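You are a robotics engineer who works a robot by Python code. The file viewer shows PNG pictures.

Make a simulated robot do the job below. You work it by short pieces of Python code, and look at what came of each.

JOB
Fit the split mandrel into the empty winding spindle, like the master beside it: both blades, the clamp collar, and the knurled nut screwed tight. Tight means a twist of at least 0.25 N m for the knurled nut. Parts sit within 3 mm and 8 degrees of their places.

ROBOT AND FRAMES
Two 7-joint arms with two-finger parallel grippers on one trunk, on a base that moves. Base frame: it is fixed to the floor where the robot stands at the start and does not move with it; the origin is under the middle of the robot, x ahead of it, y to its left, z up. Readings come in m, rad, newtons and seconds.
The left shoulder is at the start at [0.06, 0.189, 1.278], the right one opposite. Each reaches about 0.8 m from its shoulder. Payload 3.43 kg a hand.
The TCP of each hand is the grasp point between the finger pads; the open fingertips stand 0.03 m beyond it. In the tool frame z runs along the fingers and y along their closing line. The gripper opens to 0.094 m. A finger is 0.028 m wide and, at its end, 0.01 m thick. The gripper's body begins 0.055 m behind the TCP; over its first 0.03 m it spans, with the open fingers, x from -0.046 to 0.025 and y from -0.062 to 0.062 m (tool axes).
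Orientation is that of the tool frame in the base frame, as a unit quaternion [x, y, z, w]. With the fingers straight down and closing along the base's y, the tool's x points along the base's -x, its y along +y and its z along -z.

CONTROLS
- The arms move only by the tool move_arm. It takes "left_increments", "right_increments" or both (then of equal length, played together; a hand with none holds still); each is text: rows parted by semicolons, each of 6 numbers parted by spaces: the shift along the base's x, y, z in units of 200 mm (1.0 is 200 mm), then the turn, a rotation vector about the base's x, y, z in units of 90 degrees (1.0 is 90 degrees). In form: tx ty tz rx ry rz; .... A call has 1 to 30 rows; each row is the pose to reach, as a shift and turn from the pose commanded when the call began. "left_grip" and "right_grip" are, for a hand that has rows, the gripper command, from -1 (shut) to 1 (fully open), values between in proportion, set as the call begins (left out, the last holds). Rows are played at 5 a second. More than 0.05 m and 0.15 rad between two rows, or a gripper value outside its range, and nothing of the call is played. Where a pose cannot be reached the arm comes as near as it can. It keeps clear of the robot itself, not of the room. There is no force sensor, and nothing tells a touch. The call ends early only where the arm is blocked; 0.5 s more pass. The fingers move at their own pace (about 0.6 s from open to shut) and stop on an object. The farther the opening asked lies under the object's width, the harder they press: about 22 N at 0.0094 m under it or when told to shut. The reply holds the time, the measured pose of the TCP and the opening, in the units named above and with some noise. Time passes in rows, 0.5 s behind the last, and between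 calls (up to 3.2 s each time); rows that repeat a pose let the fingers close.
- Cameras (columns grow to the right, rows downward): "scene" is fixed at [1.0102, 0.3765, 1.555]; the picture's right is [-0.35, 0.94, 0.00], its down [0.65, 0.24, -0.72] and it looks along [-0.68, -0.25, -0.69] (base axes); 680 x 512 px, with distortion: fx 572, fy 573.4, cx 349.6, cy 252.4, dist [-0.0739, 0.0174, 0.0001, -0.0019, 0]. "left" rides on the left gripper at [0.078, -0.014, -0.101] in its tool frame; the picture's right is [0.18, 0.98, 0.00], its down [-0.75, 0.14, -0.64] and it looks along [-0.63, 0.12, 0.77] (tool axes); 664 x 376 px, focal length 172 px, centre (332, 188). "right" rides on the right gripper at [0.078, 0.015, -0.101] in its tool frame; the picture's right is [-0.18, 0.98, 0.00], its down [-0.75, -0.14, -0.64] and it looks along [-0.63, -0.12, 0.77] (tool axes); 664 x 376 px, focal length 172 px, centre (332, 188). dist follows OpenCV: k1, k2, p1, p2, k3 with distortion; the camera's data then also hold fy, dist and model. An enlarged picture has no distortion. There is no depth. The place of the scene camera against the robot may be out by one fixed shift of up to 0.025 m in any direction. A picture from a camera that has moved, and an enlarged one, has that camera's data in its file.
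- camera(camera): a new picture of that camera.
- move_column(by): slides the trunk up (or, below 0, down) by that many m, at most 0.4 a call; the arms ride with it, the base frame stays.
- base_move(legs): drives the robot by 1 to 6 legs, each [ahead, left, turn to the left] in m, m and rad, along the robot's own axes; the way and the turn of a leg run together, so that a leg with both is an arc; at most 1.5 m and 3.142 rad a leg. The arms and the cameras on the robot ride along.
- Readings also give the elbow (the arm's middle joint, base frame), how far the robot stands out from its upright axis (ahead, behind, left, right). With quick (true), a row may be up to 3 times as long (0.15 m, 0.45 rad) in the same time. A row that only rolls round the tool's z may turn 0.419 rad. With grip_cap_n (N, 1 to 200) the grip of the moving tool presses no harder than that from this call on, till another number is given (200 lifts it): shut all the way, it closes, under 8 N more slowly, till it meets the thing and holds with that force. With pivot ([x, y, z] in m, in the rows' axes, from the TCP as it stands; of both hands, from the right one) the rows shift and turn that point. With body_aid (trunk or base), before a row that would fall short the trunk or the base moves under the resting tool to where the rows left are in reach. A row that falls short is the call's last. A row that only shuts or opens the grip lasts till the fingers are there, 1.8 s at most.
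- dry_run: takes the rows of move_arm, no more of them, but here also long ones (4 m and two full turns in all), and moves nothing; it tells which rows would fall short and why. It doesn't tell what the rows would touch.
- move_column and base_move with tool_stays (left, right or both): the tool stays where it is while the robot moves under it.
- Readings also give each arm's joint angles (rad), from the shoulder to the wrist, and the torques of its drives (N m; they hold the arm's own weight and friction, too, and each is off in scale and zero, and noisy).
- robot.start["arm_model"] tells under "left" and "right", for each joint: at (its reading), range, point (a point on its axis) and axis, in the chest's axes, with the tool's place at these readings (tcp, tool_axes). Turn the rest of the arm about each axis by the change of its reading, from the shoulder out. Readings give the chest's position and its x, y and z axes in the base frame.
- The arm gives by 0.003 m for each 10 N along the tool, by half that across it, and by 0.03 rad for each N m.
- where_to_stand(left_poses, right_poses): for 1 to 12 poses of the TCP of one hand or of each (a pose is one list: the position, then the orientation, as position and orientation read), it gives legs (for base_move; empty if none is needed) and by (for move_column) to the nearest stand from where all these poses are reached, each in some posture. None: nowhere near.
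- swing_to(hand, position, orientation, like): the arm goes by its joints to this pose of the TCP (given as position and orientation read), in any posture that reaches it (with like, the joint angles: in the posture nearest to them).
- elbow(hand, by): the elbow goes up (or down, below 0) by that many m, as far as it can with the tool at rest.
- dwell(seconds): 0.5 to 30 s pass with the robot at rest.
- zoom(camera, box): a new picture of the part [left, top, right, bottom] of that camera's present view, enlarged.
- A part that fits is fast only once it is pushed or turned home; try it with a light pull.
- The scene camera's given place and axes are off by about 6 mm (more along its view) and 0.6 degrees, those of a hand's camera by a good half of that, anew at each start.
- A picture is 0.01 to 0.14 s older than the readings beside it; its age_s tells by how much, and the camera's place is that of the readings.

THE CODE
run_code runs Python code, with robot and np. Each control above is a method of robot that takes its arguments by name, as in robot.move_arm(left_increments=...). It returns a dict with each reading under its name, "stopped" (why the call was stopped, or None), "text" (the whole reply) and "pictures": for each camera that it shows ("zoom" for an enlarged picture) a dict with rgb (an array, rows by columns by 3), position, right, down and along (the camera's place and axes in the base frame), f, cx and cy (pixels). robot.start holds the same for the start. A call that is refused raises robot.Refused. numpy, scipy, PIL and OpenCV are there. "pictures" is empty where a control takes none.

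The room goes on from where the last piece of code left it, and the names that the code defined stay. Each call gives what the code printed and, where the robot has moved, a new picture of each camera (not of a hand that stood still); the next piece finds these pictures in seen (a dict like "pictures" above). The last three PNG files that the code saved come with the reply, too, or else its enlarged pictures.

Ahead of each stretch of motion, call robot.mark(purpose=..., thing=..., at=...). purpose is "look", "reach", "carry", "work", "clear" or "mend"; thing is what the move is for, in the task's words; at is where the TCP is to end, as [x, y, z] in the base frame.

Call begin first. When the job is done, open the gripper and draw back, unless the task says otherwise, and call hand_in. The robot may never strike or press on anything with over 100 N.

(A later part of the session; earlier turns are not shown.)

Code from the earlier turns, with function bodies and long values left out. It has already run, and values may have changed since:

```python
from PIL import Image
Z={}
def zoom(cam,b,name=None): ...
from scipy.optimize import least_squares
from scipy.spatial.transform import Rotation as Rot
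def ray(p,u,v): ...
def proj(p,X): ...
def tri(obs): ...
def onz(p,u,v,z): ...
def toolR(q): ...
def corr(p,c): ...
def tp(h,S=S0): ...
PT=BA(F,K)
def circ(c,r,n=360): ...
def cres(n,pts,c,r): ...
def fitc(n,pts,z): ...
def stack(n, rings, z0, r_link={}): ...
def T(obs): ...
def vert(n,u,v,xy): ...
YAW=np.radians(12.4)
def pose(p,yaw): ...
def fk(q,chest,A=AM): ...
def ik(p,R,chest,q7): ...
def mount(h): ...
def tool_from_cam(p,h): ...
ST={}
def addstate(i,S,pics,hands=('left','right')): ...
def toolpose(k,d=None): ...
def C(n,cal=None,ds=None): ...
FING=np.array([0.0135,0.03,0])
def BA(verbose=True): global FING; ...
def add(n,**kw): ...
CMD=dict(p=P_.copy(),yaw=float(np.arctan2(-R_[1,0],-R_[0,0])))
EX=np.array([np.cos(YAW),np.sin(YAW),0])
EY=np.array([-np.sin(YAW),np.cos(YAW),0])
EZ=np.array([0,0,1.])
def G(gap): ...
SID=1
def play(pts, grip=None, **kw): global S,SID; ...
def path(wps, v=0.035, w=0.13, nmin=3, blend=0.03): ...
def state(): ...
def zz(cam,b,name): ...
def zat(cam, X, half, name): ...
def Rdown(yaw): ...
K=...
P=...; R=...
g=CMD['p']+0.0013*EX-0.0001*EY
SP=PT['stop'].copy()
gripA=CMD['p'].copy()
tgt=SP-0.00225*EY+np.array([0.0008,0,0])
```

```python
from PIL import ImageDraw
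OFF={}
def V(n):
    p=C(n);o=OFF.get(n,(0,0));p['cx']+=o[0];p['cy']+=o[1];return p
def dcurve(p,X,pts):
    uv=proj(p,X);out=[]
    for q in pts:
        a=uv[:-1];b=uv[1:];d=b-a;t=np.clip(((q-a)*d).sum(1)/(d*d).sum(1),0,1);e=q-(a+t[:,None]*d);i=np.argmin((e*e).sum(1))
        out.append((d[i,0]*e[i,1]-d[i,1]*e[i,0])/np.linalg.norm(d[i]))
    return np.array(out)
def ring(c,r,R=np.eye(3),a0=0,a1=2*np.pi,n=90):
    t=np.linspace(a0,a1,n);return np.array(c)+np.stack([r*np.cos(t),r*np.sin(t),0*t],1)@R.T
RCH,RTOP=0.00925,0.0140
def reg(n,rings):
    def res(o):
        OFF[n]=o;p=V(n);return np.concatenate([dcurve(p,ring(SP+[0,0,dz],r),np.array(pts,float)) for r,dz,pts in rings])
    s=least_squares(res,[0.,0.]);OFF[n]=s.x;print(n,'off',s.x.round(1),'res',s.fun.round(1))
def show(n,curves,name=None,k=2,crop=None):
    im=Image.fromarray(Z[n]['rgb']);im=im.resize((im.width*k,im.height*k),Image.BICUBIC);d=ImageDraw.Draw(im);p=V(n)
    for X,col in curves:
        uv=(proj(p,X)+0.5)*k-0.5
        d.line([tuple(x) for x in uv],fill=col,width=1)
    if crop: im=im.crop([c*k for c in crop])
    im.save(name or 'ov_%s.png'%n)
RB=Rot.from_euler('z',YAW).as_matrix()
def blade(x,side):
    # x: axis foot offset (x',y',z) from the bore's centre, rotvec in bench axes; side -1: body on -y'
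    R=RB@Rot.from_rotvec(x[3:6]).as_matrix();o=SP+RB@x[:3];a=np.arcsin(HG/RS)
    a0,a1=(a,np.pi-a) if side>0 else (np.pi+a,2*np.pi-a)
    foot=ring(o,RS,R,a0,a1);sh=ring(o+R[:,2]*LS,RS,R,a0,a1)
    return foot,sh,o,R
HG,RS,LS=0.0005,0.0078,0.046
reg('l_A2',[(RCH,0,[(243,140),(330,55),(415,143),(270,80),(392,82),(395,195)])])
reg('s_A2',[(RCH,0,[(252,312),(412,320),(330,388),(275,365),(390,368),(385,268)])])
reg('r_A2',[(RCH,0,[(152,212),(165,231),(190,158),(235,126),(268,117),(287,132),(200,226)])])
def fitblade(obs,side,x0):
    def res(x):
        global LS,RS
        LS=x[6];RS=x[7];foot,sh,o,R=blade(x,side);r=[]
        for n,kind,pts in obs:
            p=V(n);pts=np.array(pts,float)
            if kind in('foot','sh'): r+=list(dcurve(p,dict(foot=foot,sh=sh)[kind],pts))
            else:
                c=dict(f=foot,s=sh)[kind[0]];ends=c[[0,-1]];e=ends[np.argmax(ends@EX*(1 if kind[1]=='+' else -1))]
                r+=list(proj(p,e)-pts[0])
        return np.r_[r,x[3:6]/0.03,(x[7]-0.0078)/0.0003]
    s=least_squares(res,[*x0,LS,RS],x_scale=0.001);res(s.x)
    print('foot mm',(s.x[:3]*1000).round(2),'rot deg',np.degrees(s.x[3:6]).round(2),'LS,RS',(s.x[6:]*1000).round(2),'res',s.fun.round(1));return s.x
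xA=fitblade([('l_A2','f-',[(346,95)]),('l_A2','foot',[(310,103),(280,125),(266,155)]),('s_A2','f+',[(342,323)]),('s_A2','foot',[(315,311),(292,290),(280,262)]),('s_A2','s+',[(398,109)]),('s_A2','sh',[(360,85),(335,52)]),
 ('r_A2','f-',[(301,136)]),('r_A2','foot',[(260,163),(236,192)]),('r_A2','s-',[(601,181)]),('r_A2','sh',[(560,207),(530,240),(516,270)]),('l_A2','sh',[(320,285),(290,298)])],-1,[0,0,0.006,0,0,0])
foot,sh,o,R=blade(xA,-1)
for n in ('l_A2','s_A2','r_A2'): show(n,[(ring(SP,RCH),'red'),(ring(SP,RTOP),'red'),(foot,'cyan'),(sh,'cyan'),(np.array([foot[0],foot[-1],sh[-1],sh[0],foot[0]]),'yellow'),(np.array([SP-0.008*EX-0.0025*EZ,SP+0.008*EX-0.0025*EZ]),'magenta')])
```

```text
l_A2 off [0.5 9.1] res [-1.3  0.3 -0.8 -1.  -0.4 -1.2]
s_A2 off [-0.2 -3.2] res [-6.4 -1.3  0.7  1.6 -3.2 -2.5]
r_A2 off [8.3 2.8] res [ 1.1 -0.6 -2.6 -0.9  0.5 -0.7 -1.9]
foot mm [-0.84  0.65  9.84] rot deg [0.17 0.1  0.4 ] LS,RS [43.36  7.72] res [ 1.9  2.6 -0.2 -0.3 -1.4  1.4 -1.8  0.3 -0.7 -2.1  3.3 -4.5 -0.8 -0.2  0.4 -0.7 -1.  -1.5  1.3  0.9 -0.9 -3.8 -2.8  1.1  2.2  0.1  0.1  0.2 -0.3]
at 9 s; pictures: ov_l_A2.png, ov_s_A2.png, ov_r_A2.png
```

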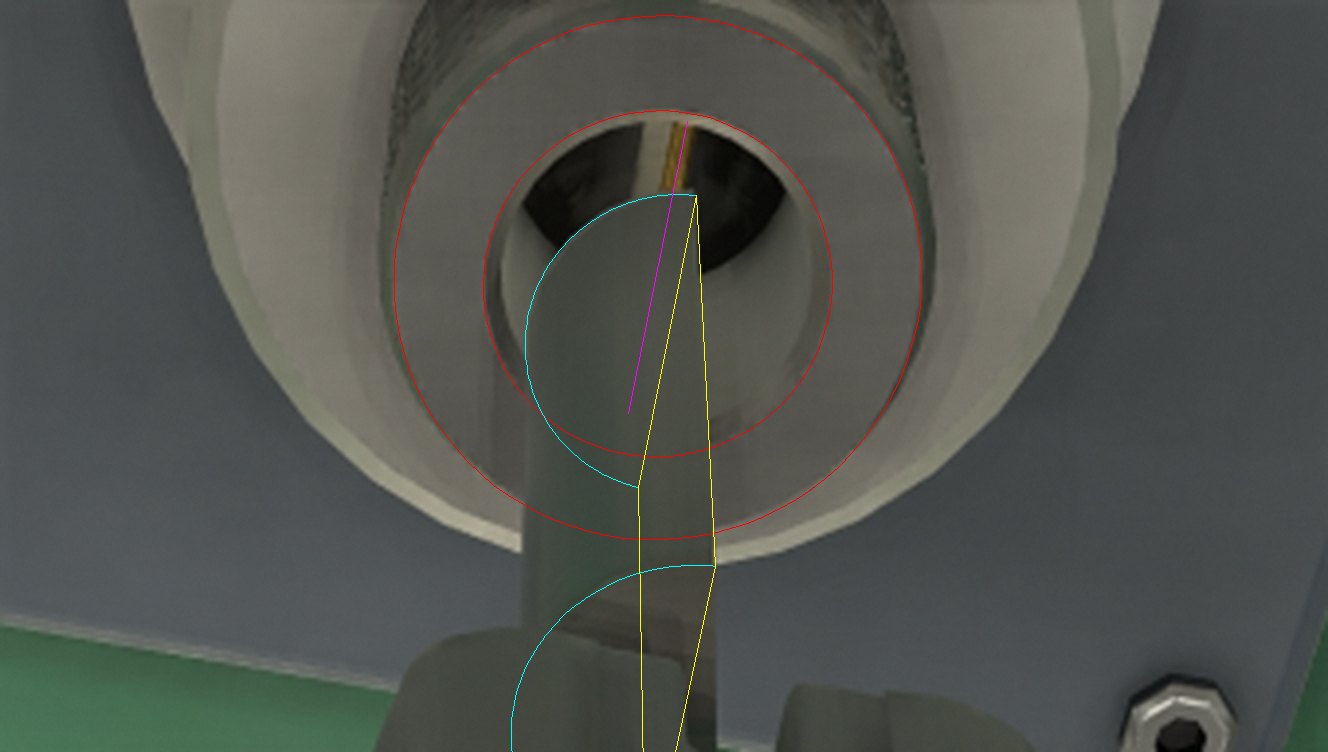

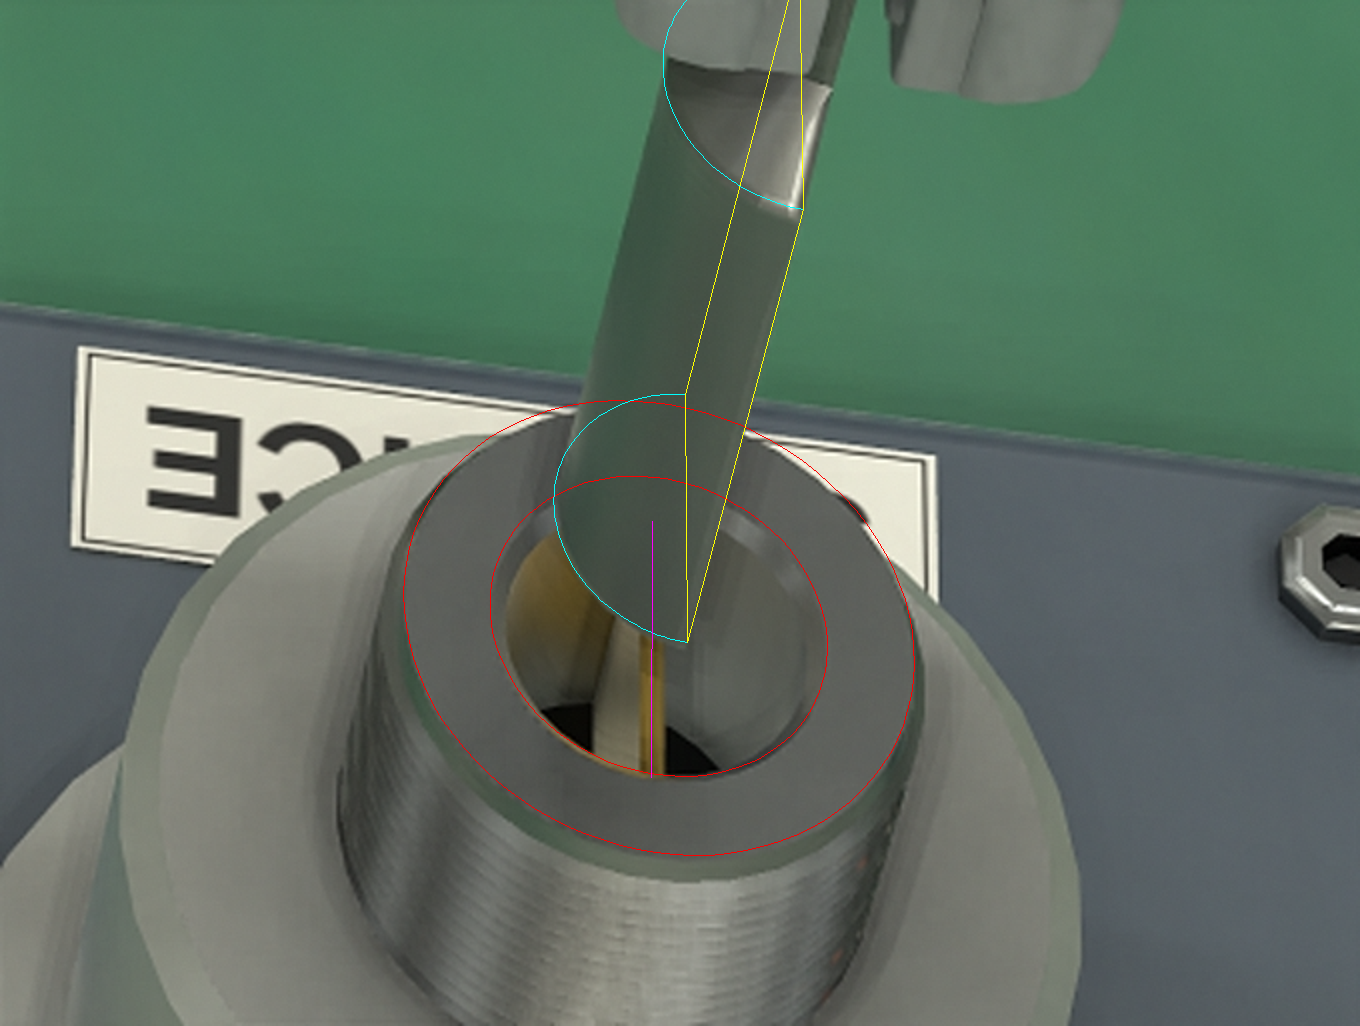

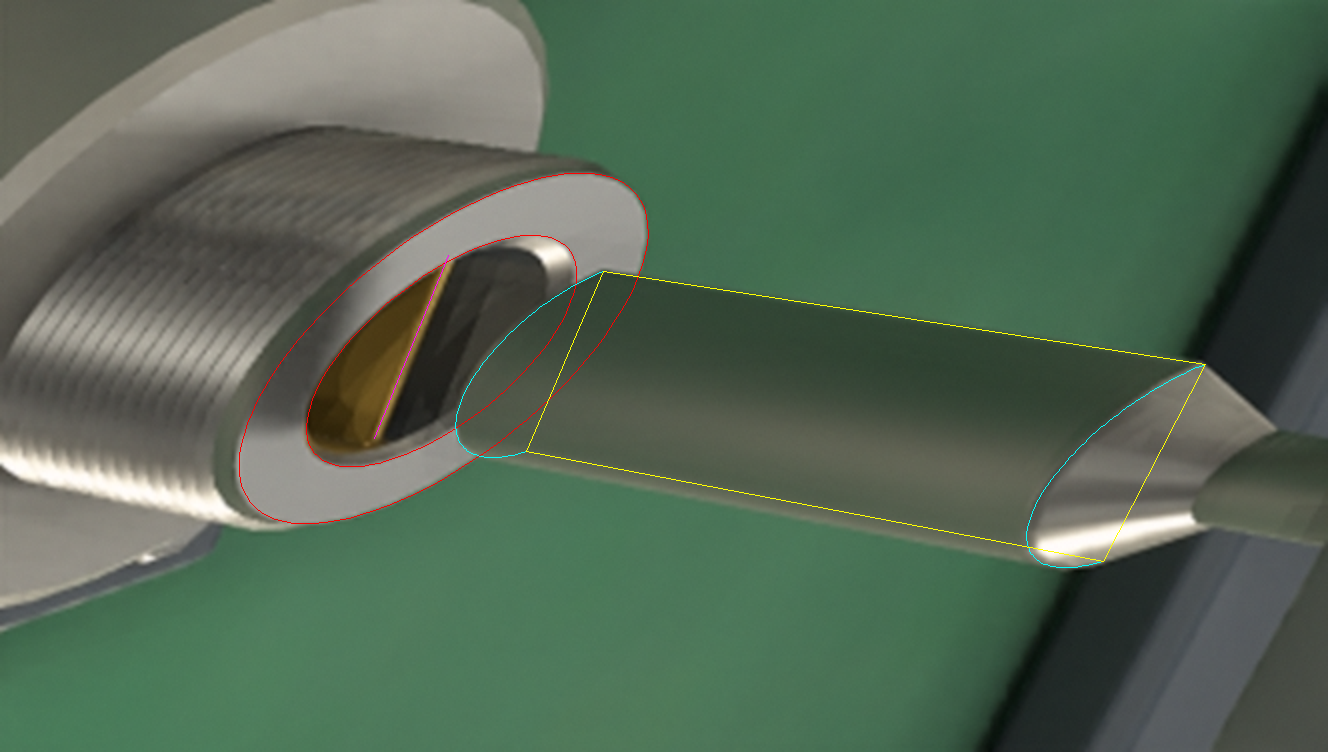

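```python
hovA=CMD['p'].copy()
t=hovA+0.00095*EX-0.00105*EY
play([[*(t-0.003*EZ),YAW],[*(t-0.0065*EZ),YAW],[*(t-0.0085*EZ),YAW]])
zat('left',SP+[0,0,0.006],22,'l_A3');zat('scene',SP+[0,0,0.006],22,'s_A3');zat('right',SP+[0,0,0.008],22,'r_A3');
```

```text
t 10.3 stopped None cmd [0.5989 0.3744 0.9945] 12.4 err mm [-1.5  1.3  2. ] rot [-0.0024  0.0038  0.004 ] gap 0.0026
   q [0.559, 0.771, 0.377, 1.503, 0.0, 0.492, -0.337] tau [0.64, -14.75, -7.96, -3.18, 0.12, 0.02, -0.04] chest [0.1759, -0.039, 1.2778]
at 10 s; pictures: scene, left, 068_zoom.png, 069_zoom.png, 070_zoom.png
```

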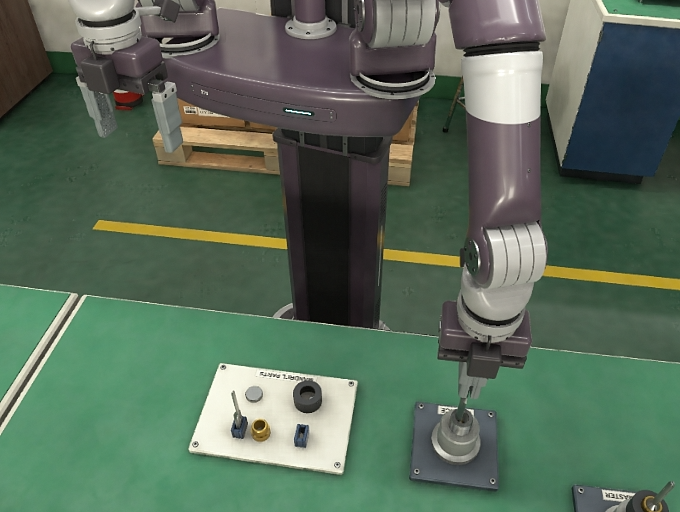

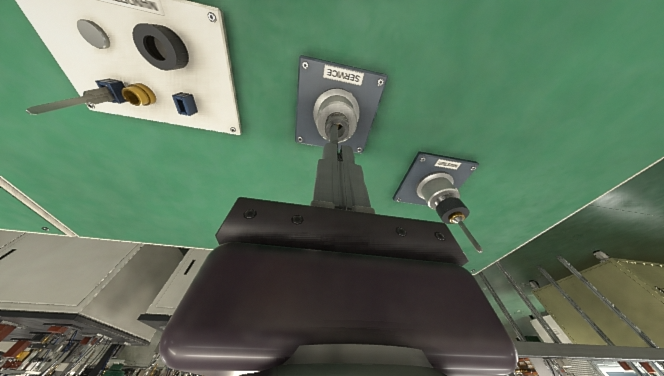

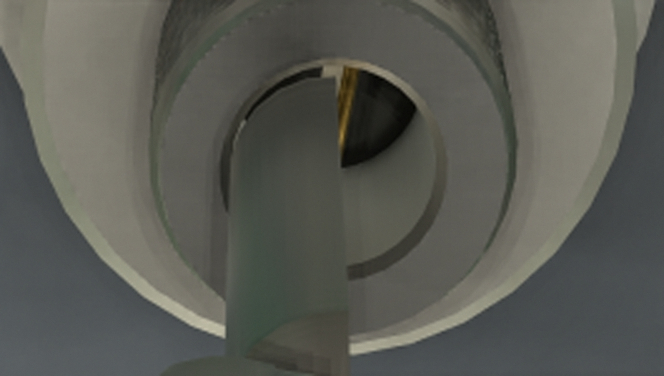

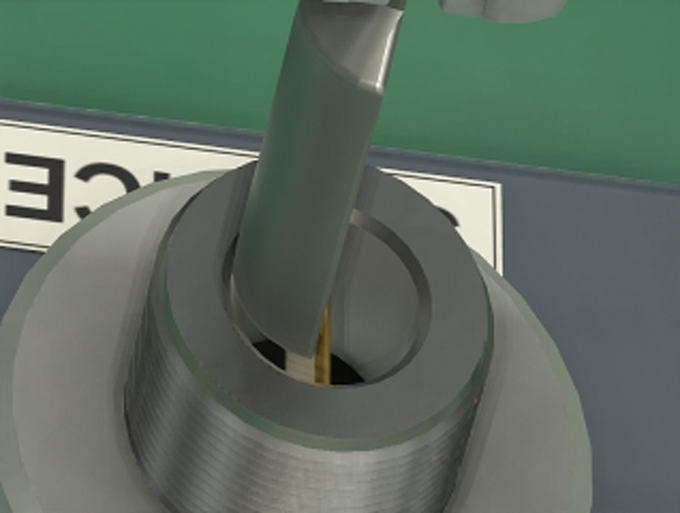

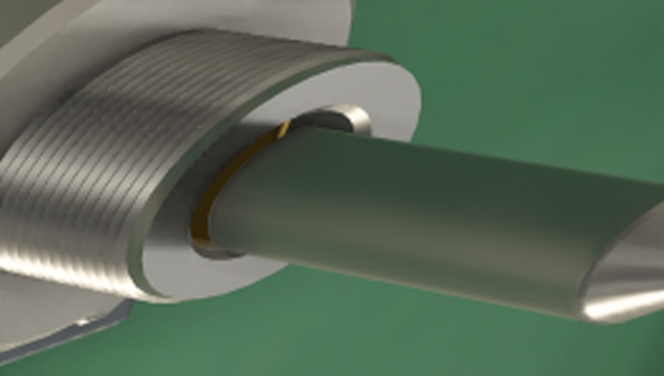

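```python
reg('l_A3',[(RCH,0,[(219,165),(330,58),(447,172),(260,83),(410,88),(405,257),(360,278)])])
reg('s_A3',[(RCH,0,[(222,275),(432,300),(330,386),(260,362),(400,368),(395,228)])])
reg('r_A3',[(RCH,0,[(190,232),(210,259),(345,103),(370,125),(230,163),(290,119)])])
xA3=fitblade([('l_A3','f-',[(335,76)]),('l_A3','foot',[(290,85),(255,110),(236,145)]),('s_A3','f+',[(311,356)]),('s_A3','foot',[(275,341),(245,312),(233,280)]),('s_A3','s+',[(382,95)]),('s_A3','sh',[(335,72),(305,35)]),
 ('r_A3','f-',[(301,126)]),('r_A3','foot',[(260,151),(222,188),(207,225)]),('r_A3','sh',[(630,222),(595,265),(580,305)]),('l_A3','sh',[(310,314),(270,329)])],-1,[0,0,0.002,0,0,0])
```

```text
l_A3 off [-0.1 11.9] res [-1.7 -0.6 -0.   0.4 -1.6  0.2 -1.7]
s_A3 off [-0.3 -1.5] res [-1.6 -0.  -0.6  3.7 -1.2  2. ]
r_A3 off [9.5 5.4] res [-1.2 -0.8  0.5 -2.  -0.6 -0.5]
foot mm [-0.39 -0.78  1.  ] rot deg [ 0.06  0.26 -0.19] LS,RS [43.13  7.54] res [ 1.9  1.8 -1.2 -1.8 -2.6  1.3  0.7 -0.5  0.2  0.1  1.8 -3.5  2.2  2.1  0.5  0.3 -0.3  0.8 -0.   1.  -4.5 -4.2  1.3  2.1  0.   0.2 -0.1 -0.9]
at 10 s; pictures: none, as the robot has not moved
```

```python
mouthA=CMD['p'].copy()
t=mouthA+0.0003*EX+0.00025*EY
play([[*(t-d*EZ),YAW] for d in (0.0015,0.004,0.007,0.010)])
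zat('left',SP+[0,0,0.006],22,'l_A4');zat('scene',SP+[0,0,0.016],28,'s_A4');zat('right',SP+[0,0,0.016],28,'r_A4');
foot,sh,o,R=blade(np.array([0,-0.0004,-0.009,0,0,0]),-1)
print(proj(C('s_A4'),sh[[0,-1]]),proj(C('r_A4'),sh[[0,-1]])+[8,4])
```

```text
t 11.5 stopped None cmd [0.5991 0.3747 0.9845] 12.4 err mm [-0.   0.9  2. ] rot [-0.0026  0.0057  0.006 ] gap 0.0026
   q [0.559, 0.801, 0.38, 1.484, -0.003, 0.483, -0.332] tau [-0.65, -15.31, -7.81, -2.97, 0.06, -0.47, 0.02] chest [0.1756, -0.0389, 1.2778]
[[353.3377  98.8828]
 [353.4    221.0654]] [[478.5688 171.3323]
 [431.9662 269.3479]]
at 11 s; pictures: scene, left, 073_zoom.png, 074_zoom.png, 075_zoom.png
```

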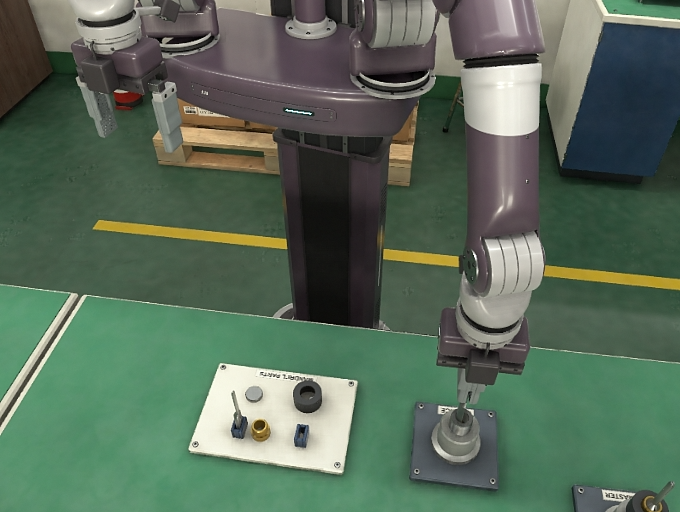

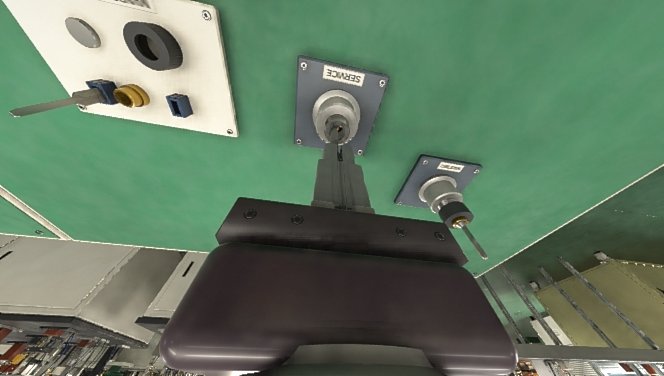

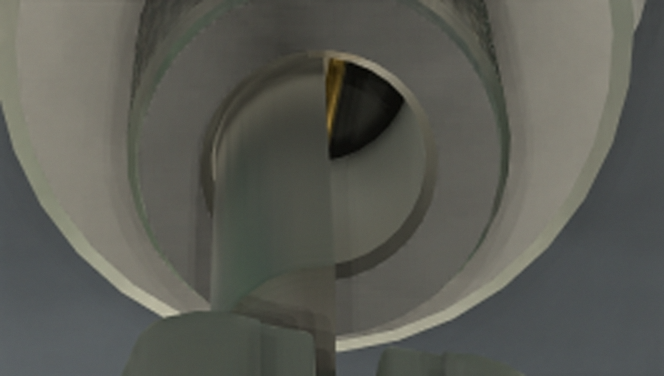

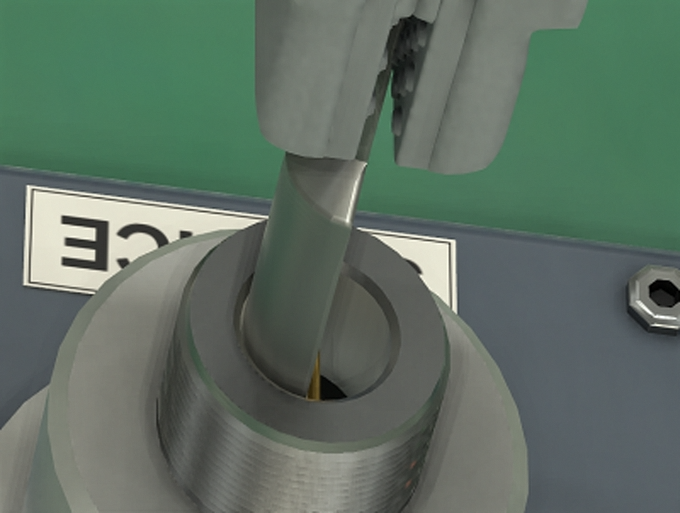

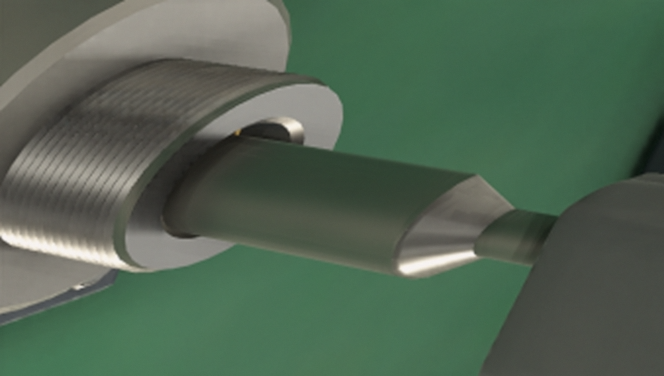

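```python
robot.mark(purpose='work',thing='first blade',at=[float(CMD['p'][0]),float(CMD['p'][1]),0.970])
t=CMD['p'].copy()
play([[*(t-d*EZ),YAW] for d in (0.003,0.007,0.0105,0.013,0.0145)])
zat('scene',SP+[0,0,0.016],28,'s_A5');zat('right',SP+[0,0,0.016],28,'r_A5');
for dz in (-0.020,-0.022,-0.024):
    foot,sh,o,R=blade(np.array([0,-0.0004,dz,0,0,0]),-1)
    print(dz,proj(C('s_A5'),sh[[0,-1]]).ravel(),(proj(C('r_A5'),sh[[0,-1]])+[8,4]).ravel())
```

```text
t 12.8 stopped None cmd [0.5991 0.3747 0.97  ] 12.4 err mm [-0.1  0.7  4. ] rot [-0.0024  0.0038  0.004 ] gap 0.0026
   q [0.559, 0.834, 0.386, 1.463, 0.0, 0.464, -0.337] tau [0.22, -13.44, -6.95, -2.77, 0.13, -0.48, 0.02] chest [0.174, -0.0394, 1.2782]
-0.02 [338.7481 154.109  338.5938 275.8394] [400.6534 159.5691 357.2673 255.4009]
-0.022 [336.1275 164.0288 335.9347 285.6763] [386.6366 157.3777 343.8151 252.8323]
-0.024 [333.5166 173.9119 333.2857 295.4761] [372.7497 155.2067 330.4844 250.2868]
at 13 s; pictures: scene, left, 078_zoom.png, 079_zoom.png
```

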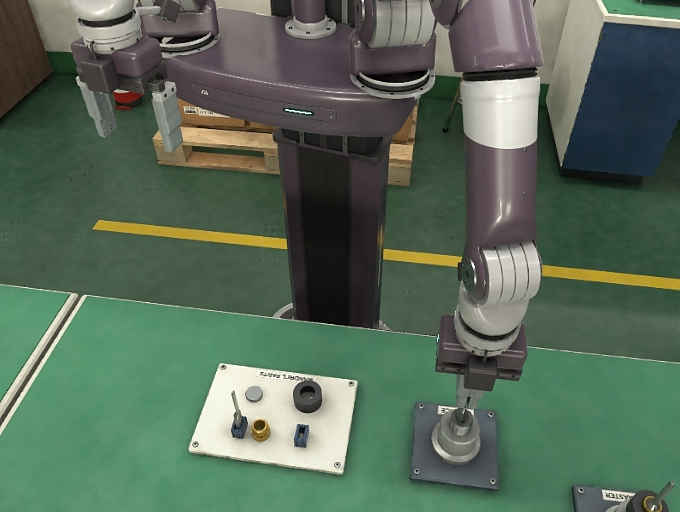

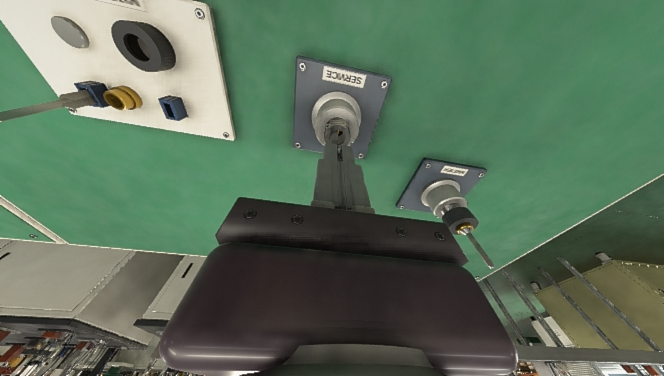

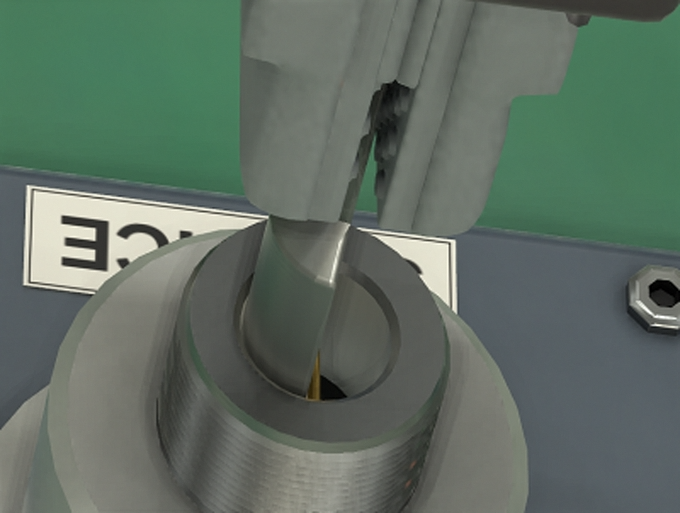

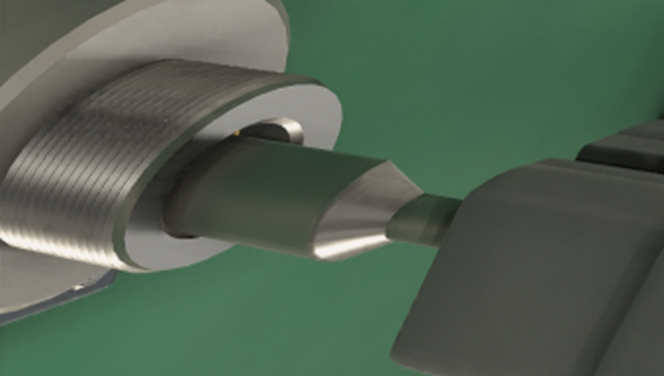

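```python
seatA=CMD['p'].copy()
robot.mark(purpose='clear',thing='first blade',at=[float(seatA[0]),float(seatA[1]),1.02])
play([[*(seatA+0.0015*EZ),YAW],[*(seatA+0.002*EZ),YAW],[*(seatA+0.004*EZ),YAW],[*(seatA+0.015*EZ),YAW],[*(seatA+0.035*EZ),YAW],[*(seatA+0.052*EZ),YAW]],grip=G(0.022))
gB=PT['t1']+np.array([0.0006,-0.0015,0])
robot.mark(purpose='reach',thing='second blade',at=[float(gB[0]),float(gB[1]),0.948])
pp=path([[gB[0],gB[1],1.01,YAW-np.pi+0.15],[gB[0],gB[1],0.968,YAW-np.pi]],w=0.145);print(len(pp))
play(pp)
zat('left',PT['t1']-[0,0,0.01],50,'l_B0');zat('scene',PT['t1'],35,'s_B0');zat('scene',SP+[0,0,0.05],45,'s_A6');
for n in ('l_B0','s_B0'): print(n,proj(C(n),PT['t1']))
```

```text
t 14.4 stopped None cmd [0.5991 0.3747 1.022 ] 12.4 err mm [-1.5 -0.1  1.4] rot [-0.0018 -0.0022  0.004 ] gap 0.0215
   q [0.559, 0.703, 0.368, 1.538, 0.003, 0.529, -0.34] tau [0.31, -14.04, -8.07, -3.32, 0.06, 0.03, 0.01] chest [0.1751, -0.0395, 1.2771]
24
t 19.7 stopped None cmd [0.6869 0.0876 0.968 ] -167.6 err mm [-0.5 -0.1  2.2] rot [ 0.0022 -0.0018 -0.002 ] gap 0.0215
   q [-0.131, 0.902, 0.363, 1.337, -0.002, 0.539, -2.791] tau [-0.17, -15.83, -8.29, -2.96, -0.04, -0.05, 0.05] chest [0.1756, -0.0414, 1.2771]
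l_B0 [334.8174 220.4708]
s_B0 [342.3186 257.7026]
at 20 s; pictures: scene, left, 083_zoom.png, 084_zoom.png, 085_zoom.png
```

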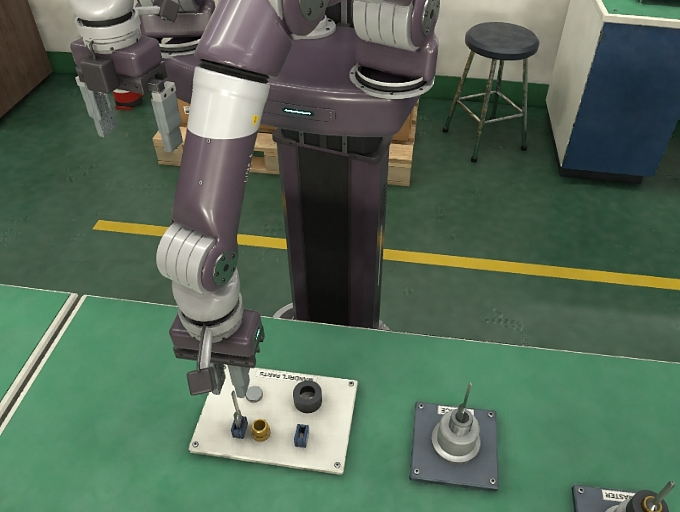

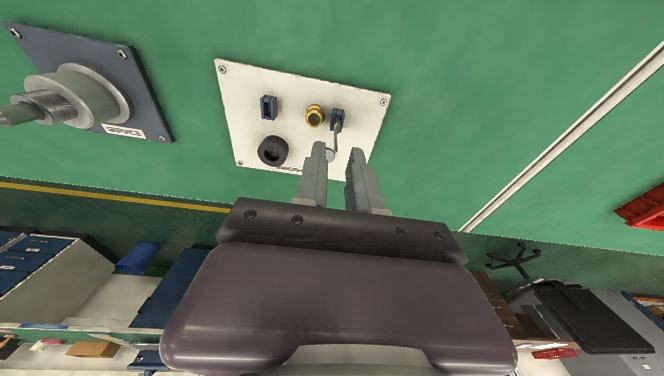

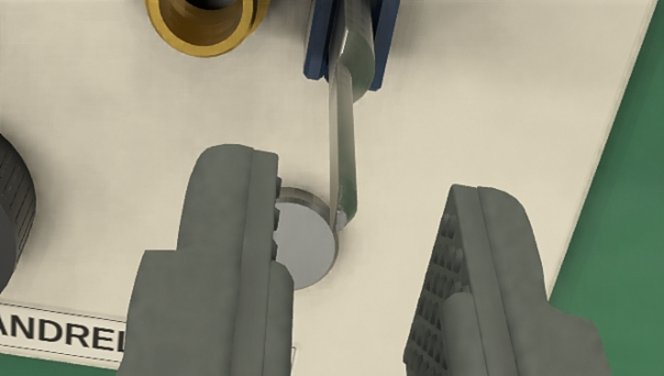

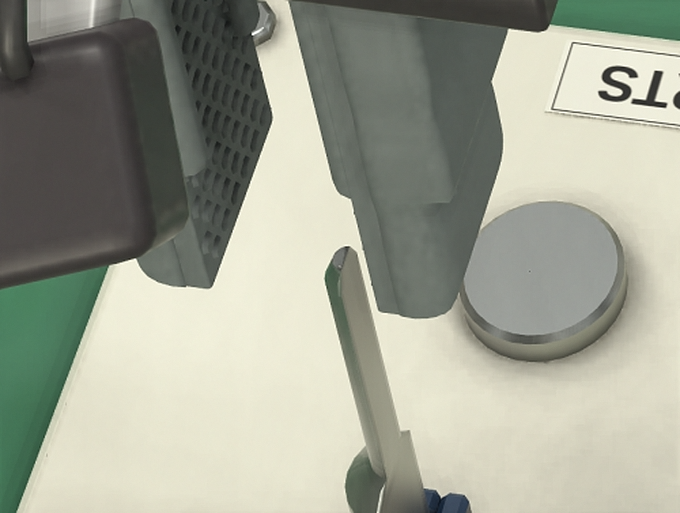

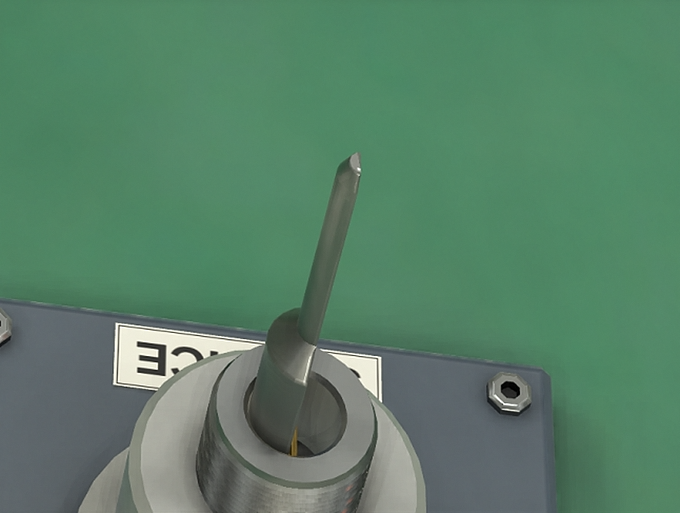

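```python
kB=(SID,'left')
zz('left',[205,55,405,175],'l_trB');zat('right',SP+[0,0,0.06],40,'r_A6');zat('left',PT['sBR'],50,'l_spB')
for n in ('l_trB','l_spB'):
    print(n,{k:np.round(proj(C(n),PT[k]),1) for k in PT if 0<proj(C(n),PT[k])[0]<664 and 0<proj(C(n),PT[k])[1]<376})
```

```text
l_trB {'tTR': array([127. , 339.6]), 'tBL': array([578.3, 147.5]), 'tBR': array([69.4, 46. ]), 't1': array([424.2, 305.2]), 't2': array([114.5, 254.2])}
l_spB {'sBR': array([ 83.8, 182.1])}
at 20 s; pictures: 087_zoom.png, 088_zoom.png, 089_zoom.png
```

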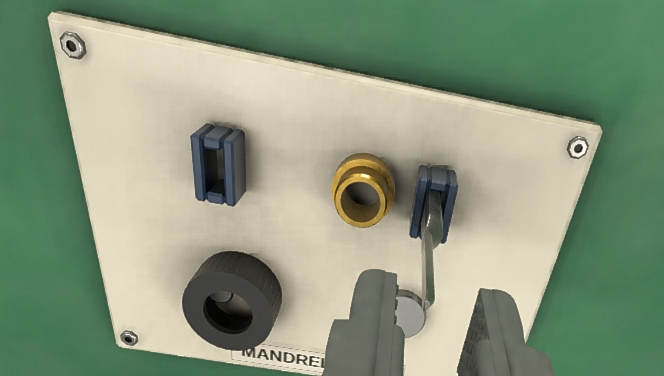

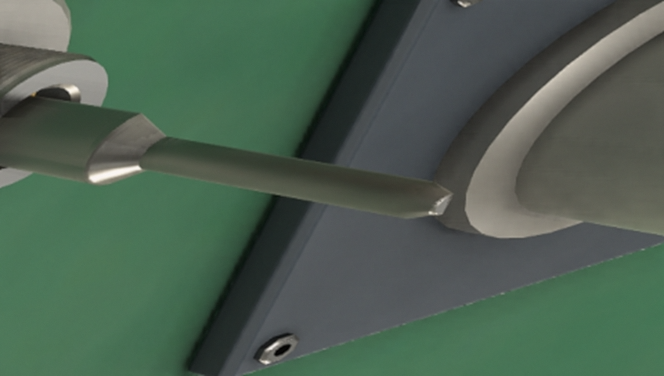

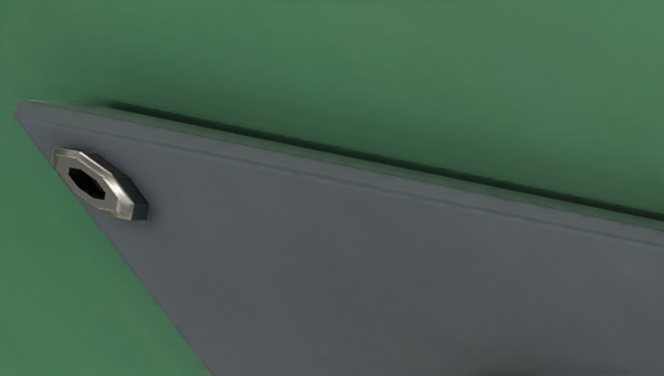

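```python
add('l_trB',tTR=(129,338),tBL=(578,147),tBR=(72,45));add('l_B0',t1=(341,218));add('l_spB',sBR=(87,183));add('s_B0',t1=(341,259))
K+=[('s_B0',211,288,kB,1,1),('s_B0',272,118,kB,-1,1),('s_B0',379,312,kB,1,-1),('l_B0',278,153,kB,1,-1),('l_B0',452,184,kB,1,1),('l_B0',403,361,kB,-1,1)]
SPold=SP.copy()
BA();SP=PT['stop'].copy()
P,R=toolpose(kB);print(P,P-CMD['p'],Rot.from_matrix(R@Rdown(CMD['yaw']).T).as_rotvec(),'tip in tool',R.T@(PT['t1']-P))
reg('r_A6',[(RCH,0,[(81,95),(62,84),(30,93)]),(RTOP,0,[(108,80),(80,59),(30,72),(100,103)])])
OFF['s_A6']=(0,0)
tA=tri([(V('r_A6'),441,205),(V('s_A6'),354,163)]);print('tip A',tA,RB.T@(tA[0]-SP)*1000,'master',PT['mtip'][2]-PT['mTL'][2]+PT['sTL'][2]-SP[2])
```

```text
cost 33.15934159766134 n 259 max 3.168857990796596
scene [-0.0047 -0.008  -0.0182  0.0018 -0.0036 -0.0093]
left [-0.0031  0.0029 -0.0055 -0.005  -0.0054  0.0025]
right [-0.0003 -0.      0.0014 -0.0008  0.0026  0.0053]
finger [0.0138 0.0301 0.0008]
(0, 'left') [ 0.     -0.0003 -0.0001 -0.0002 -0.0003 -0.0002]
(0, 'right') [-0.0001  0.0002 -0.0005  0.0015  0.0003  0.0002]
(1, 'left') [ 0.0004  0.0007  0.0005  0.0001 -0.0007  0.0006]
(1, 'right') [ 0.0002 -0.0003  0.0001 -0.0003 -0.0002  0.0001]
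(2, 'left') [-0.0007 -0.0007 -0.0004 -0.0003  0.0011 -0.0006]
(2, 'right') [-0.0001  0.     -0.     -0.0006 -0.0002 -0.0001]
(10, 'left') [ 0.0001  0.0004  0.0004 -0.0001  0.0003 -0.0002]
sTL [0.5582 0.3163 0.8321] [0.6 0.7 1. ] [0.1, 0.6, 1.3, 0.1, 0.4]
sTR [0.5361 0.416  0.8328] [0.7 0.8 1. ] [0.6, 0.3, 0.4, 0.6, 1.0, 0.6]
sBL [0.6582 0.3384 0.832 ] [0.7 0.7 1. ] [0.7, 0.2, 0.9, 0.8, 0.5]
sBR [0.6359 0.438  0.8324] [0.8 0.8 1. ] [0.5, 0.3, 0.3, 0.3, 0.3]
tTL [0.6005 0.008  0.8294] [0.6 0.6 1. ] [0.2, 0.2, 0.4, 0.2, 0.4]
tTR [0.557  0.2056 0.8299] [0.5 0.5 0.9] [0.6, 0.5, 0.7, 0.2, 0.4, 0.6, 0.4, 0.9]
tBL [0.73   0.0365 0.8302] [0.6 0.7 1.1] [0.2, 2.7, 0.8, 1.6, 0.9]
tBR [0.686  0.2341 0.8302] [0.6 0.6 1. ] [0.8, 1.0, 0.9, 0.4, 2.4, 0.9, 0.9]
mTL [0.6083 0.553  0.8323] [0.9 1.  1.1] [0.4, 0.9, 0.1, 0.5]
mtip [0.647  0.6138 0.978 ] [1.  1.1 1. ] [0.5, 0.3, 0.2]
stop [0.5967 0.3774 0.8986] [0.7 0.7 0.8] [1.1, 1.3, 0.8, 1.1, 0.8, 1.9]
t1 [0.6866 0.0889 0.9296] [0.5 0.5 0.8] [1.0, 1.3, 1.8, 1.5, 2.1, 0.4]
t2 [0.6673 0.1766 0.9298] [0.5 0.6 0.8] [2.4, 0.9, 1.4, 1.1]
[0.6863 0.0879 0.9701] [-0.0007  0.0002  0.0021] [ 0.0005  0.0003 -0.0018] tip in tool [ 0.0005 -0.0009  0.0405]
r_A6 off [ 2.  -3.1] res [ 0.8 -2.3 -0.3  1.  -0.5  3.1 -0.6]
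tip A (array([0.5976, 0.3762, 0.9777]), [0.1, 0.1]) [ 0.579  -1.3801 79.127 ] master 0.07919143974788712
at 20 s; pictures: none, as the robot has not moved
```

```python
g=CMD['p']-0.0004*EX-0.0001*EY
play(path([[g[0],g[1],0.9457,CMD['yaw']]],v=0.012))
play([[*CMD['p'],CMD['yaw']]],grip=-1)
gripB=CMD['p'].copy()
zat('left',PT['t1']-[0,0,0.02],40,'l_B1');zat('scene',PT['t1']-[0,0,0.045],40,'s_B1');
```

```text
t 20.7 stopped None cmd [0.6866 0.0875 0.9457] -167.6 err mm [-1.1 -0.5  0.7] rot [ 0.002   0.0002 -0.002 ] gap 0.0215
   q [-0.134, 0.962, 0.37, 1.299, -0.002, 0.511, -2.787] tau [-0.14, -16.61, -7.91, -2.8, -0.01, -0.18, 0.03] chest [0.1761, -0.0414, 1.2771]
t 21.3 stopped None cmd [0.6866 0.0875 0.9457] -167.6 err mm [-0.7 -1.4  0.7] rot [ 0.002   0.0002 -0.002 ] gap 0.0024
   q [-0.134, 0.96, 0.372, 1.302, -0.002, 0.51, -2.787] tau [-0.07, -15.85, -8.16, -3.04, -0.03, -0.04, 0.04] chest [0.176, -0.0414, 1.2771]
at 21 s; pictures: scene, left, 092_zoom.png, 093_zoom.png
```

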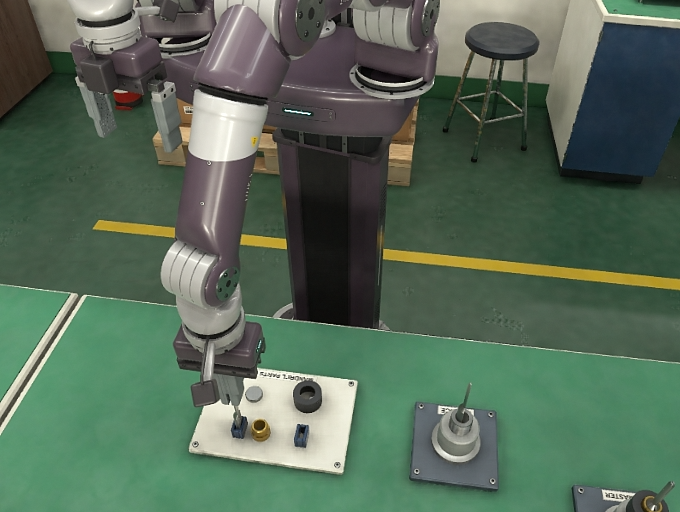

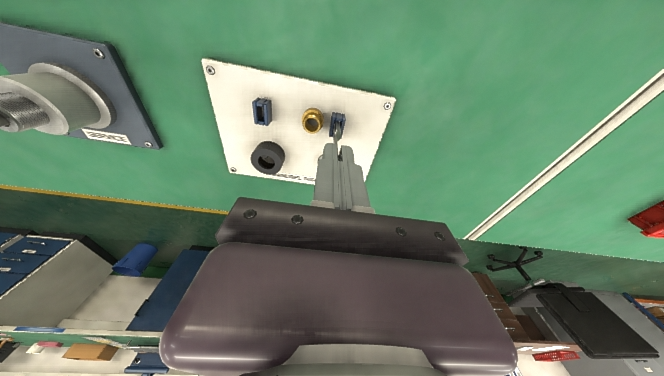

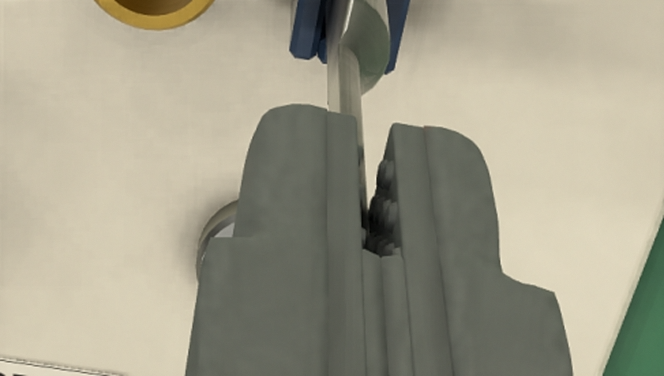

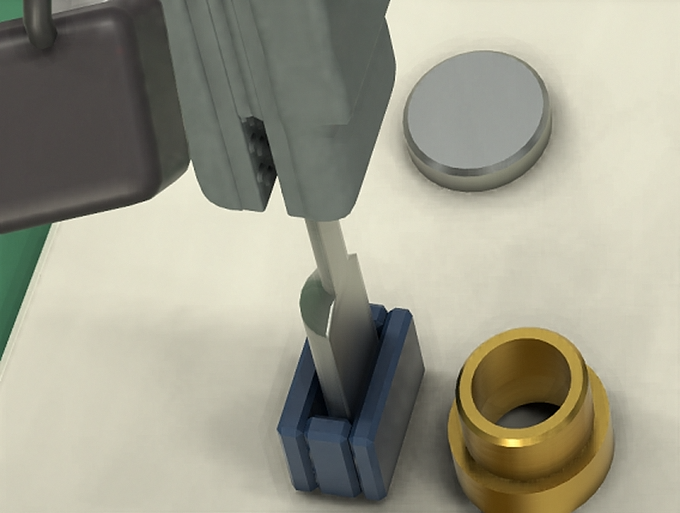

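```python
tB=seatA+0.0054*EY+0.0003*EX
hv=tB+0.005*EY
robot.mark(purpose='carry',thing='second blade',at=[float(tB[0]),float(tB[1]),1.01])
y0=CMD['yaw']
mid=gripB+0.45*(hv-gripB)
pp=path([[gripB[0],gripB[1],0.99,y0],[mid[0],mid[1],1.112,y0+0.55*np.pi],[*(hv+0.003*EY)[:2],1.115,YAW],[hv[0],hv[1],1.024,YAW]],w=0.146,v=0.04,blend=0.014)
print(len(pp),np.abs(np.diff(pp[:,3])).max())
for p in pp: print(np.round(RB.T@(p[:3]-SP)*1000-[0,0,117],1),round(np.degrees(p[3])),end=' | ')
```

```text
27 0.14270490078835918
[  25.5 -302.4  -60.1] -168 | [  25.4 -301.3  -30.9] -167 | [  24.5 -289.8  -14.6] -159 | [  23.6 -278.3   -4.5] -150 | [  22.8 -266.8    5.6] -142 | [  21.9 -255.3   15.7] -134 | [  21.  -243.8   25.7] -126 | [  20.2 -232.3   35.8] -118 | [  19.3 -220.7   45.9] -110 | [  18.4 -209.2   56. ] -101 | [  17.6 -197.7   66.1] -93 | [  16.7 -186.2   76.1] -85 | [  15.8 -174.7   86.2] -77 | [  14.9 -161.9   94.2] -69 | [  13.7 -145.8   96.7] -61 | [  12.4 -128.3   97. ] -52 | [  11.1 -110.8   97.3] -44 | [  9.8 -93.3  97.6] -36 | [  8.5 -75.8  97.9] -28 | [  7.2 -58.3  98.2] -20 | [  5.9 -40.8  98.5] -11 | [  4.6 -23.3  98.8] -3 | [ 3.3 -5.8 99.1] 5 | [ 2.1  9.8 86.5] 12 | [ 2.1  8.5 47.5] 12 | [ 2.1  7.6 18.1] 12 | [2.1 7.2 8.4] 12 |
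at 21 s; pictures: none, as the robot has not moved
```

```python
play(pp)
zat('left',SP+[0,0.004,0.012],30,'l_B2');zat('scene',SP+[0,0.004,0.03],38,'s_B2');zat('right',SP+[0,0.004,0.03],36,'r_B2');
```

```text
t 27.3 stopped None cmd [0.5972 0.3849 1.024 ] 12.4 err mm [-0.6 -0.3  0.1] rot [0.0016 0.0042 0.    ] gap 0.0023
   q [0.578, 0.693, 0.407, 1.48, -0.007, 0.564, -0.354] tau [0.53, -14.66, -8.26, -3.29, 0.03, 0.08, -0.06] chest [0.1745, -0.0394, 1.2781]
at 27 s; pictures: scene, left, 096_zoom.png, 097_zoom.png, 098_zoom.png
```

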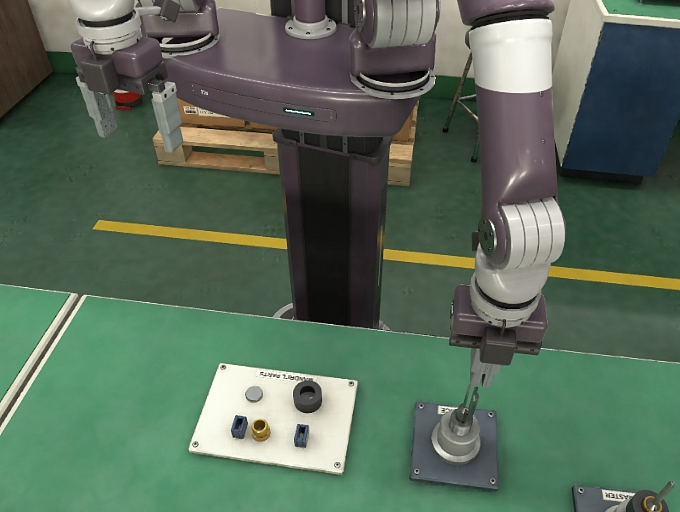

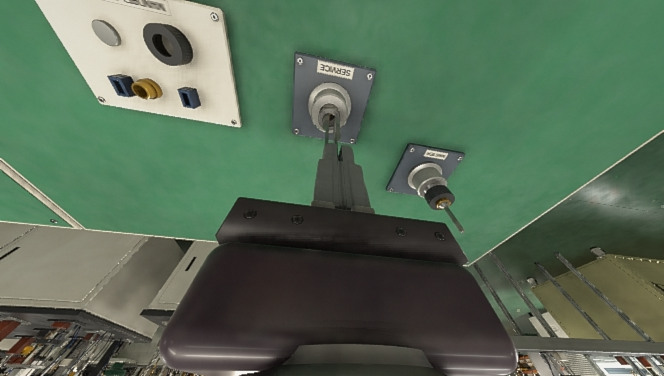

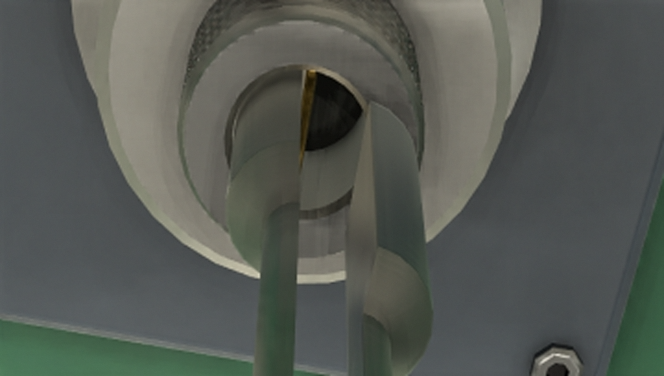

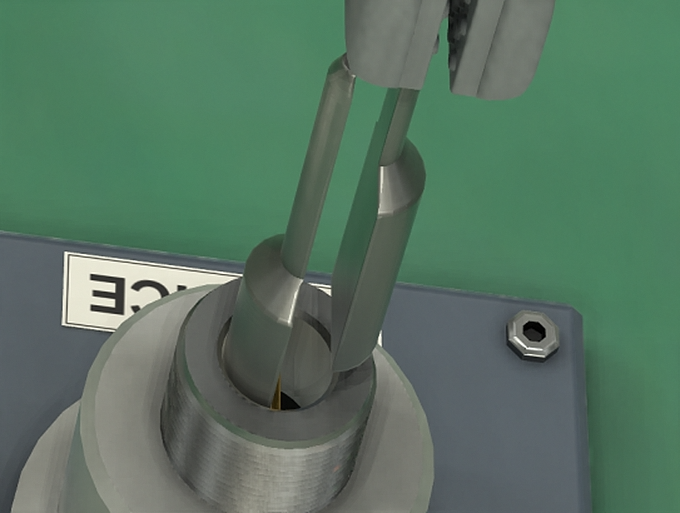

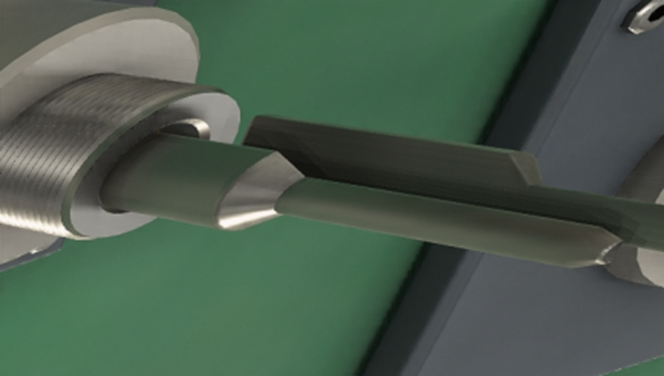

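```python
reg('l_B2',[(RCH,0,[(225,135),(302,64),(345,79),(250,83),(325,215),(350,202)])])
reg('s_B2',[(RCH,0,[(217,345),(280,411),(240,393),(320,398),(325,325)]),(RTOP,0,[(185,335),(285,440),(230,420)])])
reg('r_B2',[(RCH,0,[(100,195),(108,211),(190,118),(210,131),(130,152)]),(RTOP,0,[(240,115),(215,91),(72,215)])])
xB=fitblade([('l_B2','f-',[(369,100)]),('l_B2','foot',[(395,115),(412,140)]),('l_B2','s-',[(378,246)]),('l_B2','sh',[(405,258),(428,290),(433,325)]),
 ('s_B2','f+',[(334,372)]),('s_B2','foot',[(355,368),(372,352)]),('s_B2','s+',[(378,215)]),('s_B2','s-',[(376,122)]),('s_B2','sh',[(405,208),(424,180),(415,148)]),
 ('r_B2','f-',[(257,115)]),('r_B2','s-',[(511,151)])],1,[0,0.005,0.008,0,0,0])
foot,sh,o,R=blade(xB,1)
for n in ('l_B2','s_B2','r_B2'): show(n,[(ring(SP,RCH),'red'),(ring(SP,RTOP),'red'),(foot,'cyan'),(sh,'cyan'),(np.array([foot[0],foot[-1],sh[-1],sh[0],foot[0]]),'yellow'),(np.array([SP-0.008*EX-0.0025*EZ,SP+0.008*EX-0.0025*EZ]),'magenta')])
```

```text
l_B2 off [-1.7  7.3] res [-1.5 -1.1 -1.2 -1.1 -2.2 -1.1]
s_B2 off [-0.3 -2.3] res [-0.9  1.2 -0.1 -2.2  0.1 -0.2  1.  -0.3]
r_B2 off [2.4 1. ] res [-0.4 -0.9  0.  -1.5 -2.4 -1.4  1.2 -0.5]
foot mm [-1.12  6.13  8.37] rot deg [-0.05  0.19 -0.02] LS,RS [42.97  7.68] res [ 1.5  2.  -0.5 -2.2 -0.1  0.7  1.  -1.5 -2.1 -3.  -1.9  1.4 -1.  -1.8 -1.8 -0.9 -1.2  0.1 -1.9 -2.4 -2.   1.4 -3.8  2.5 -0.   0.1 -0.  -0.4]
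at 27 s; pictures: ov_l_B2.png, ov_s_B2.png, ov_r_B2.png
```

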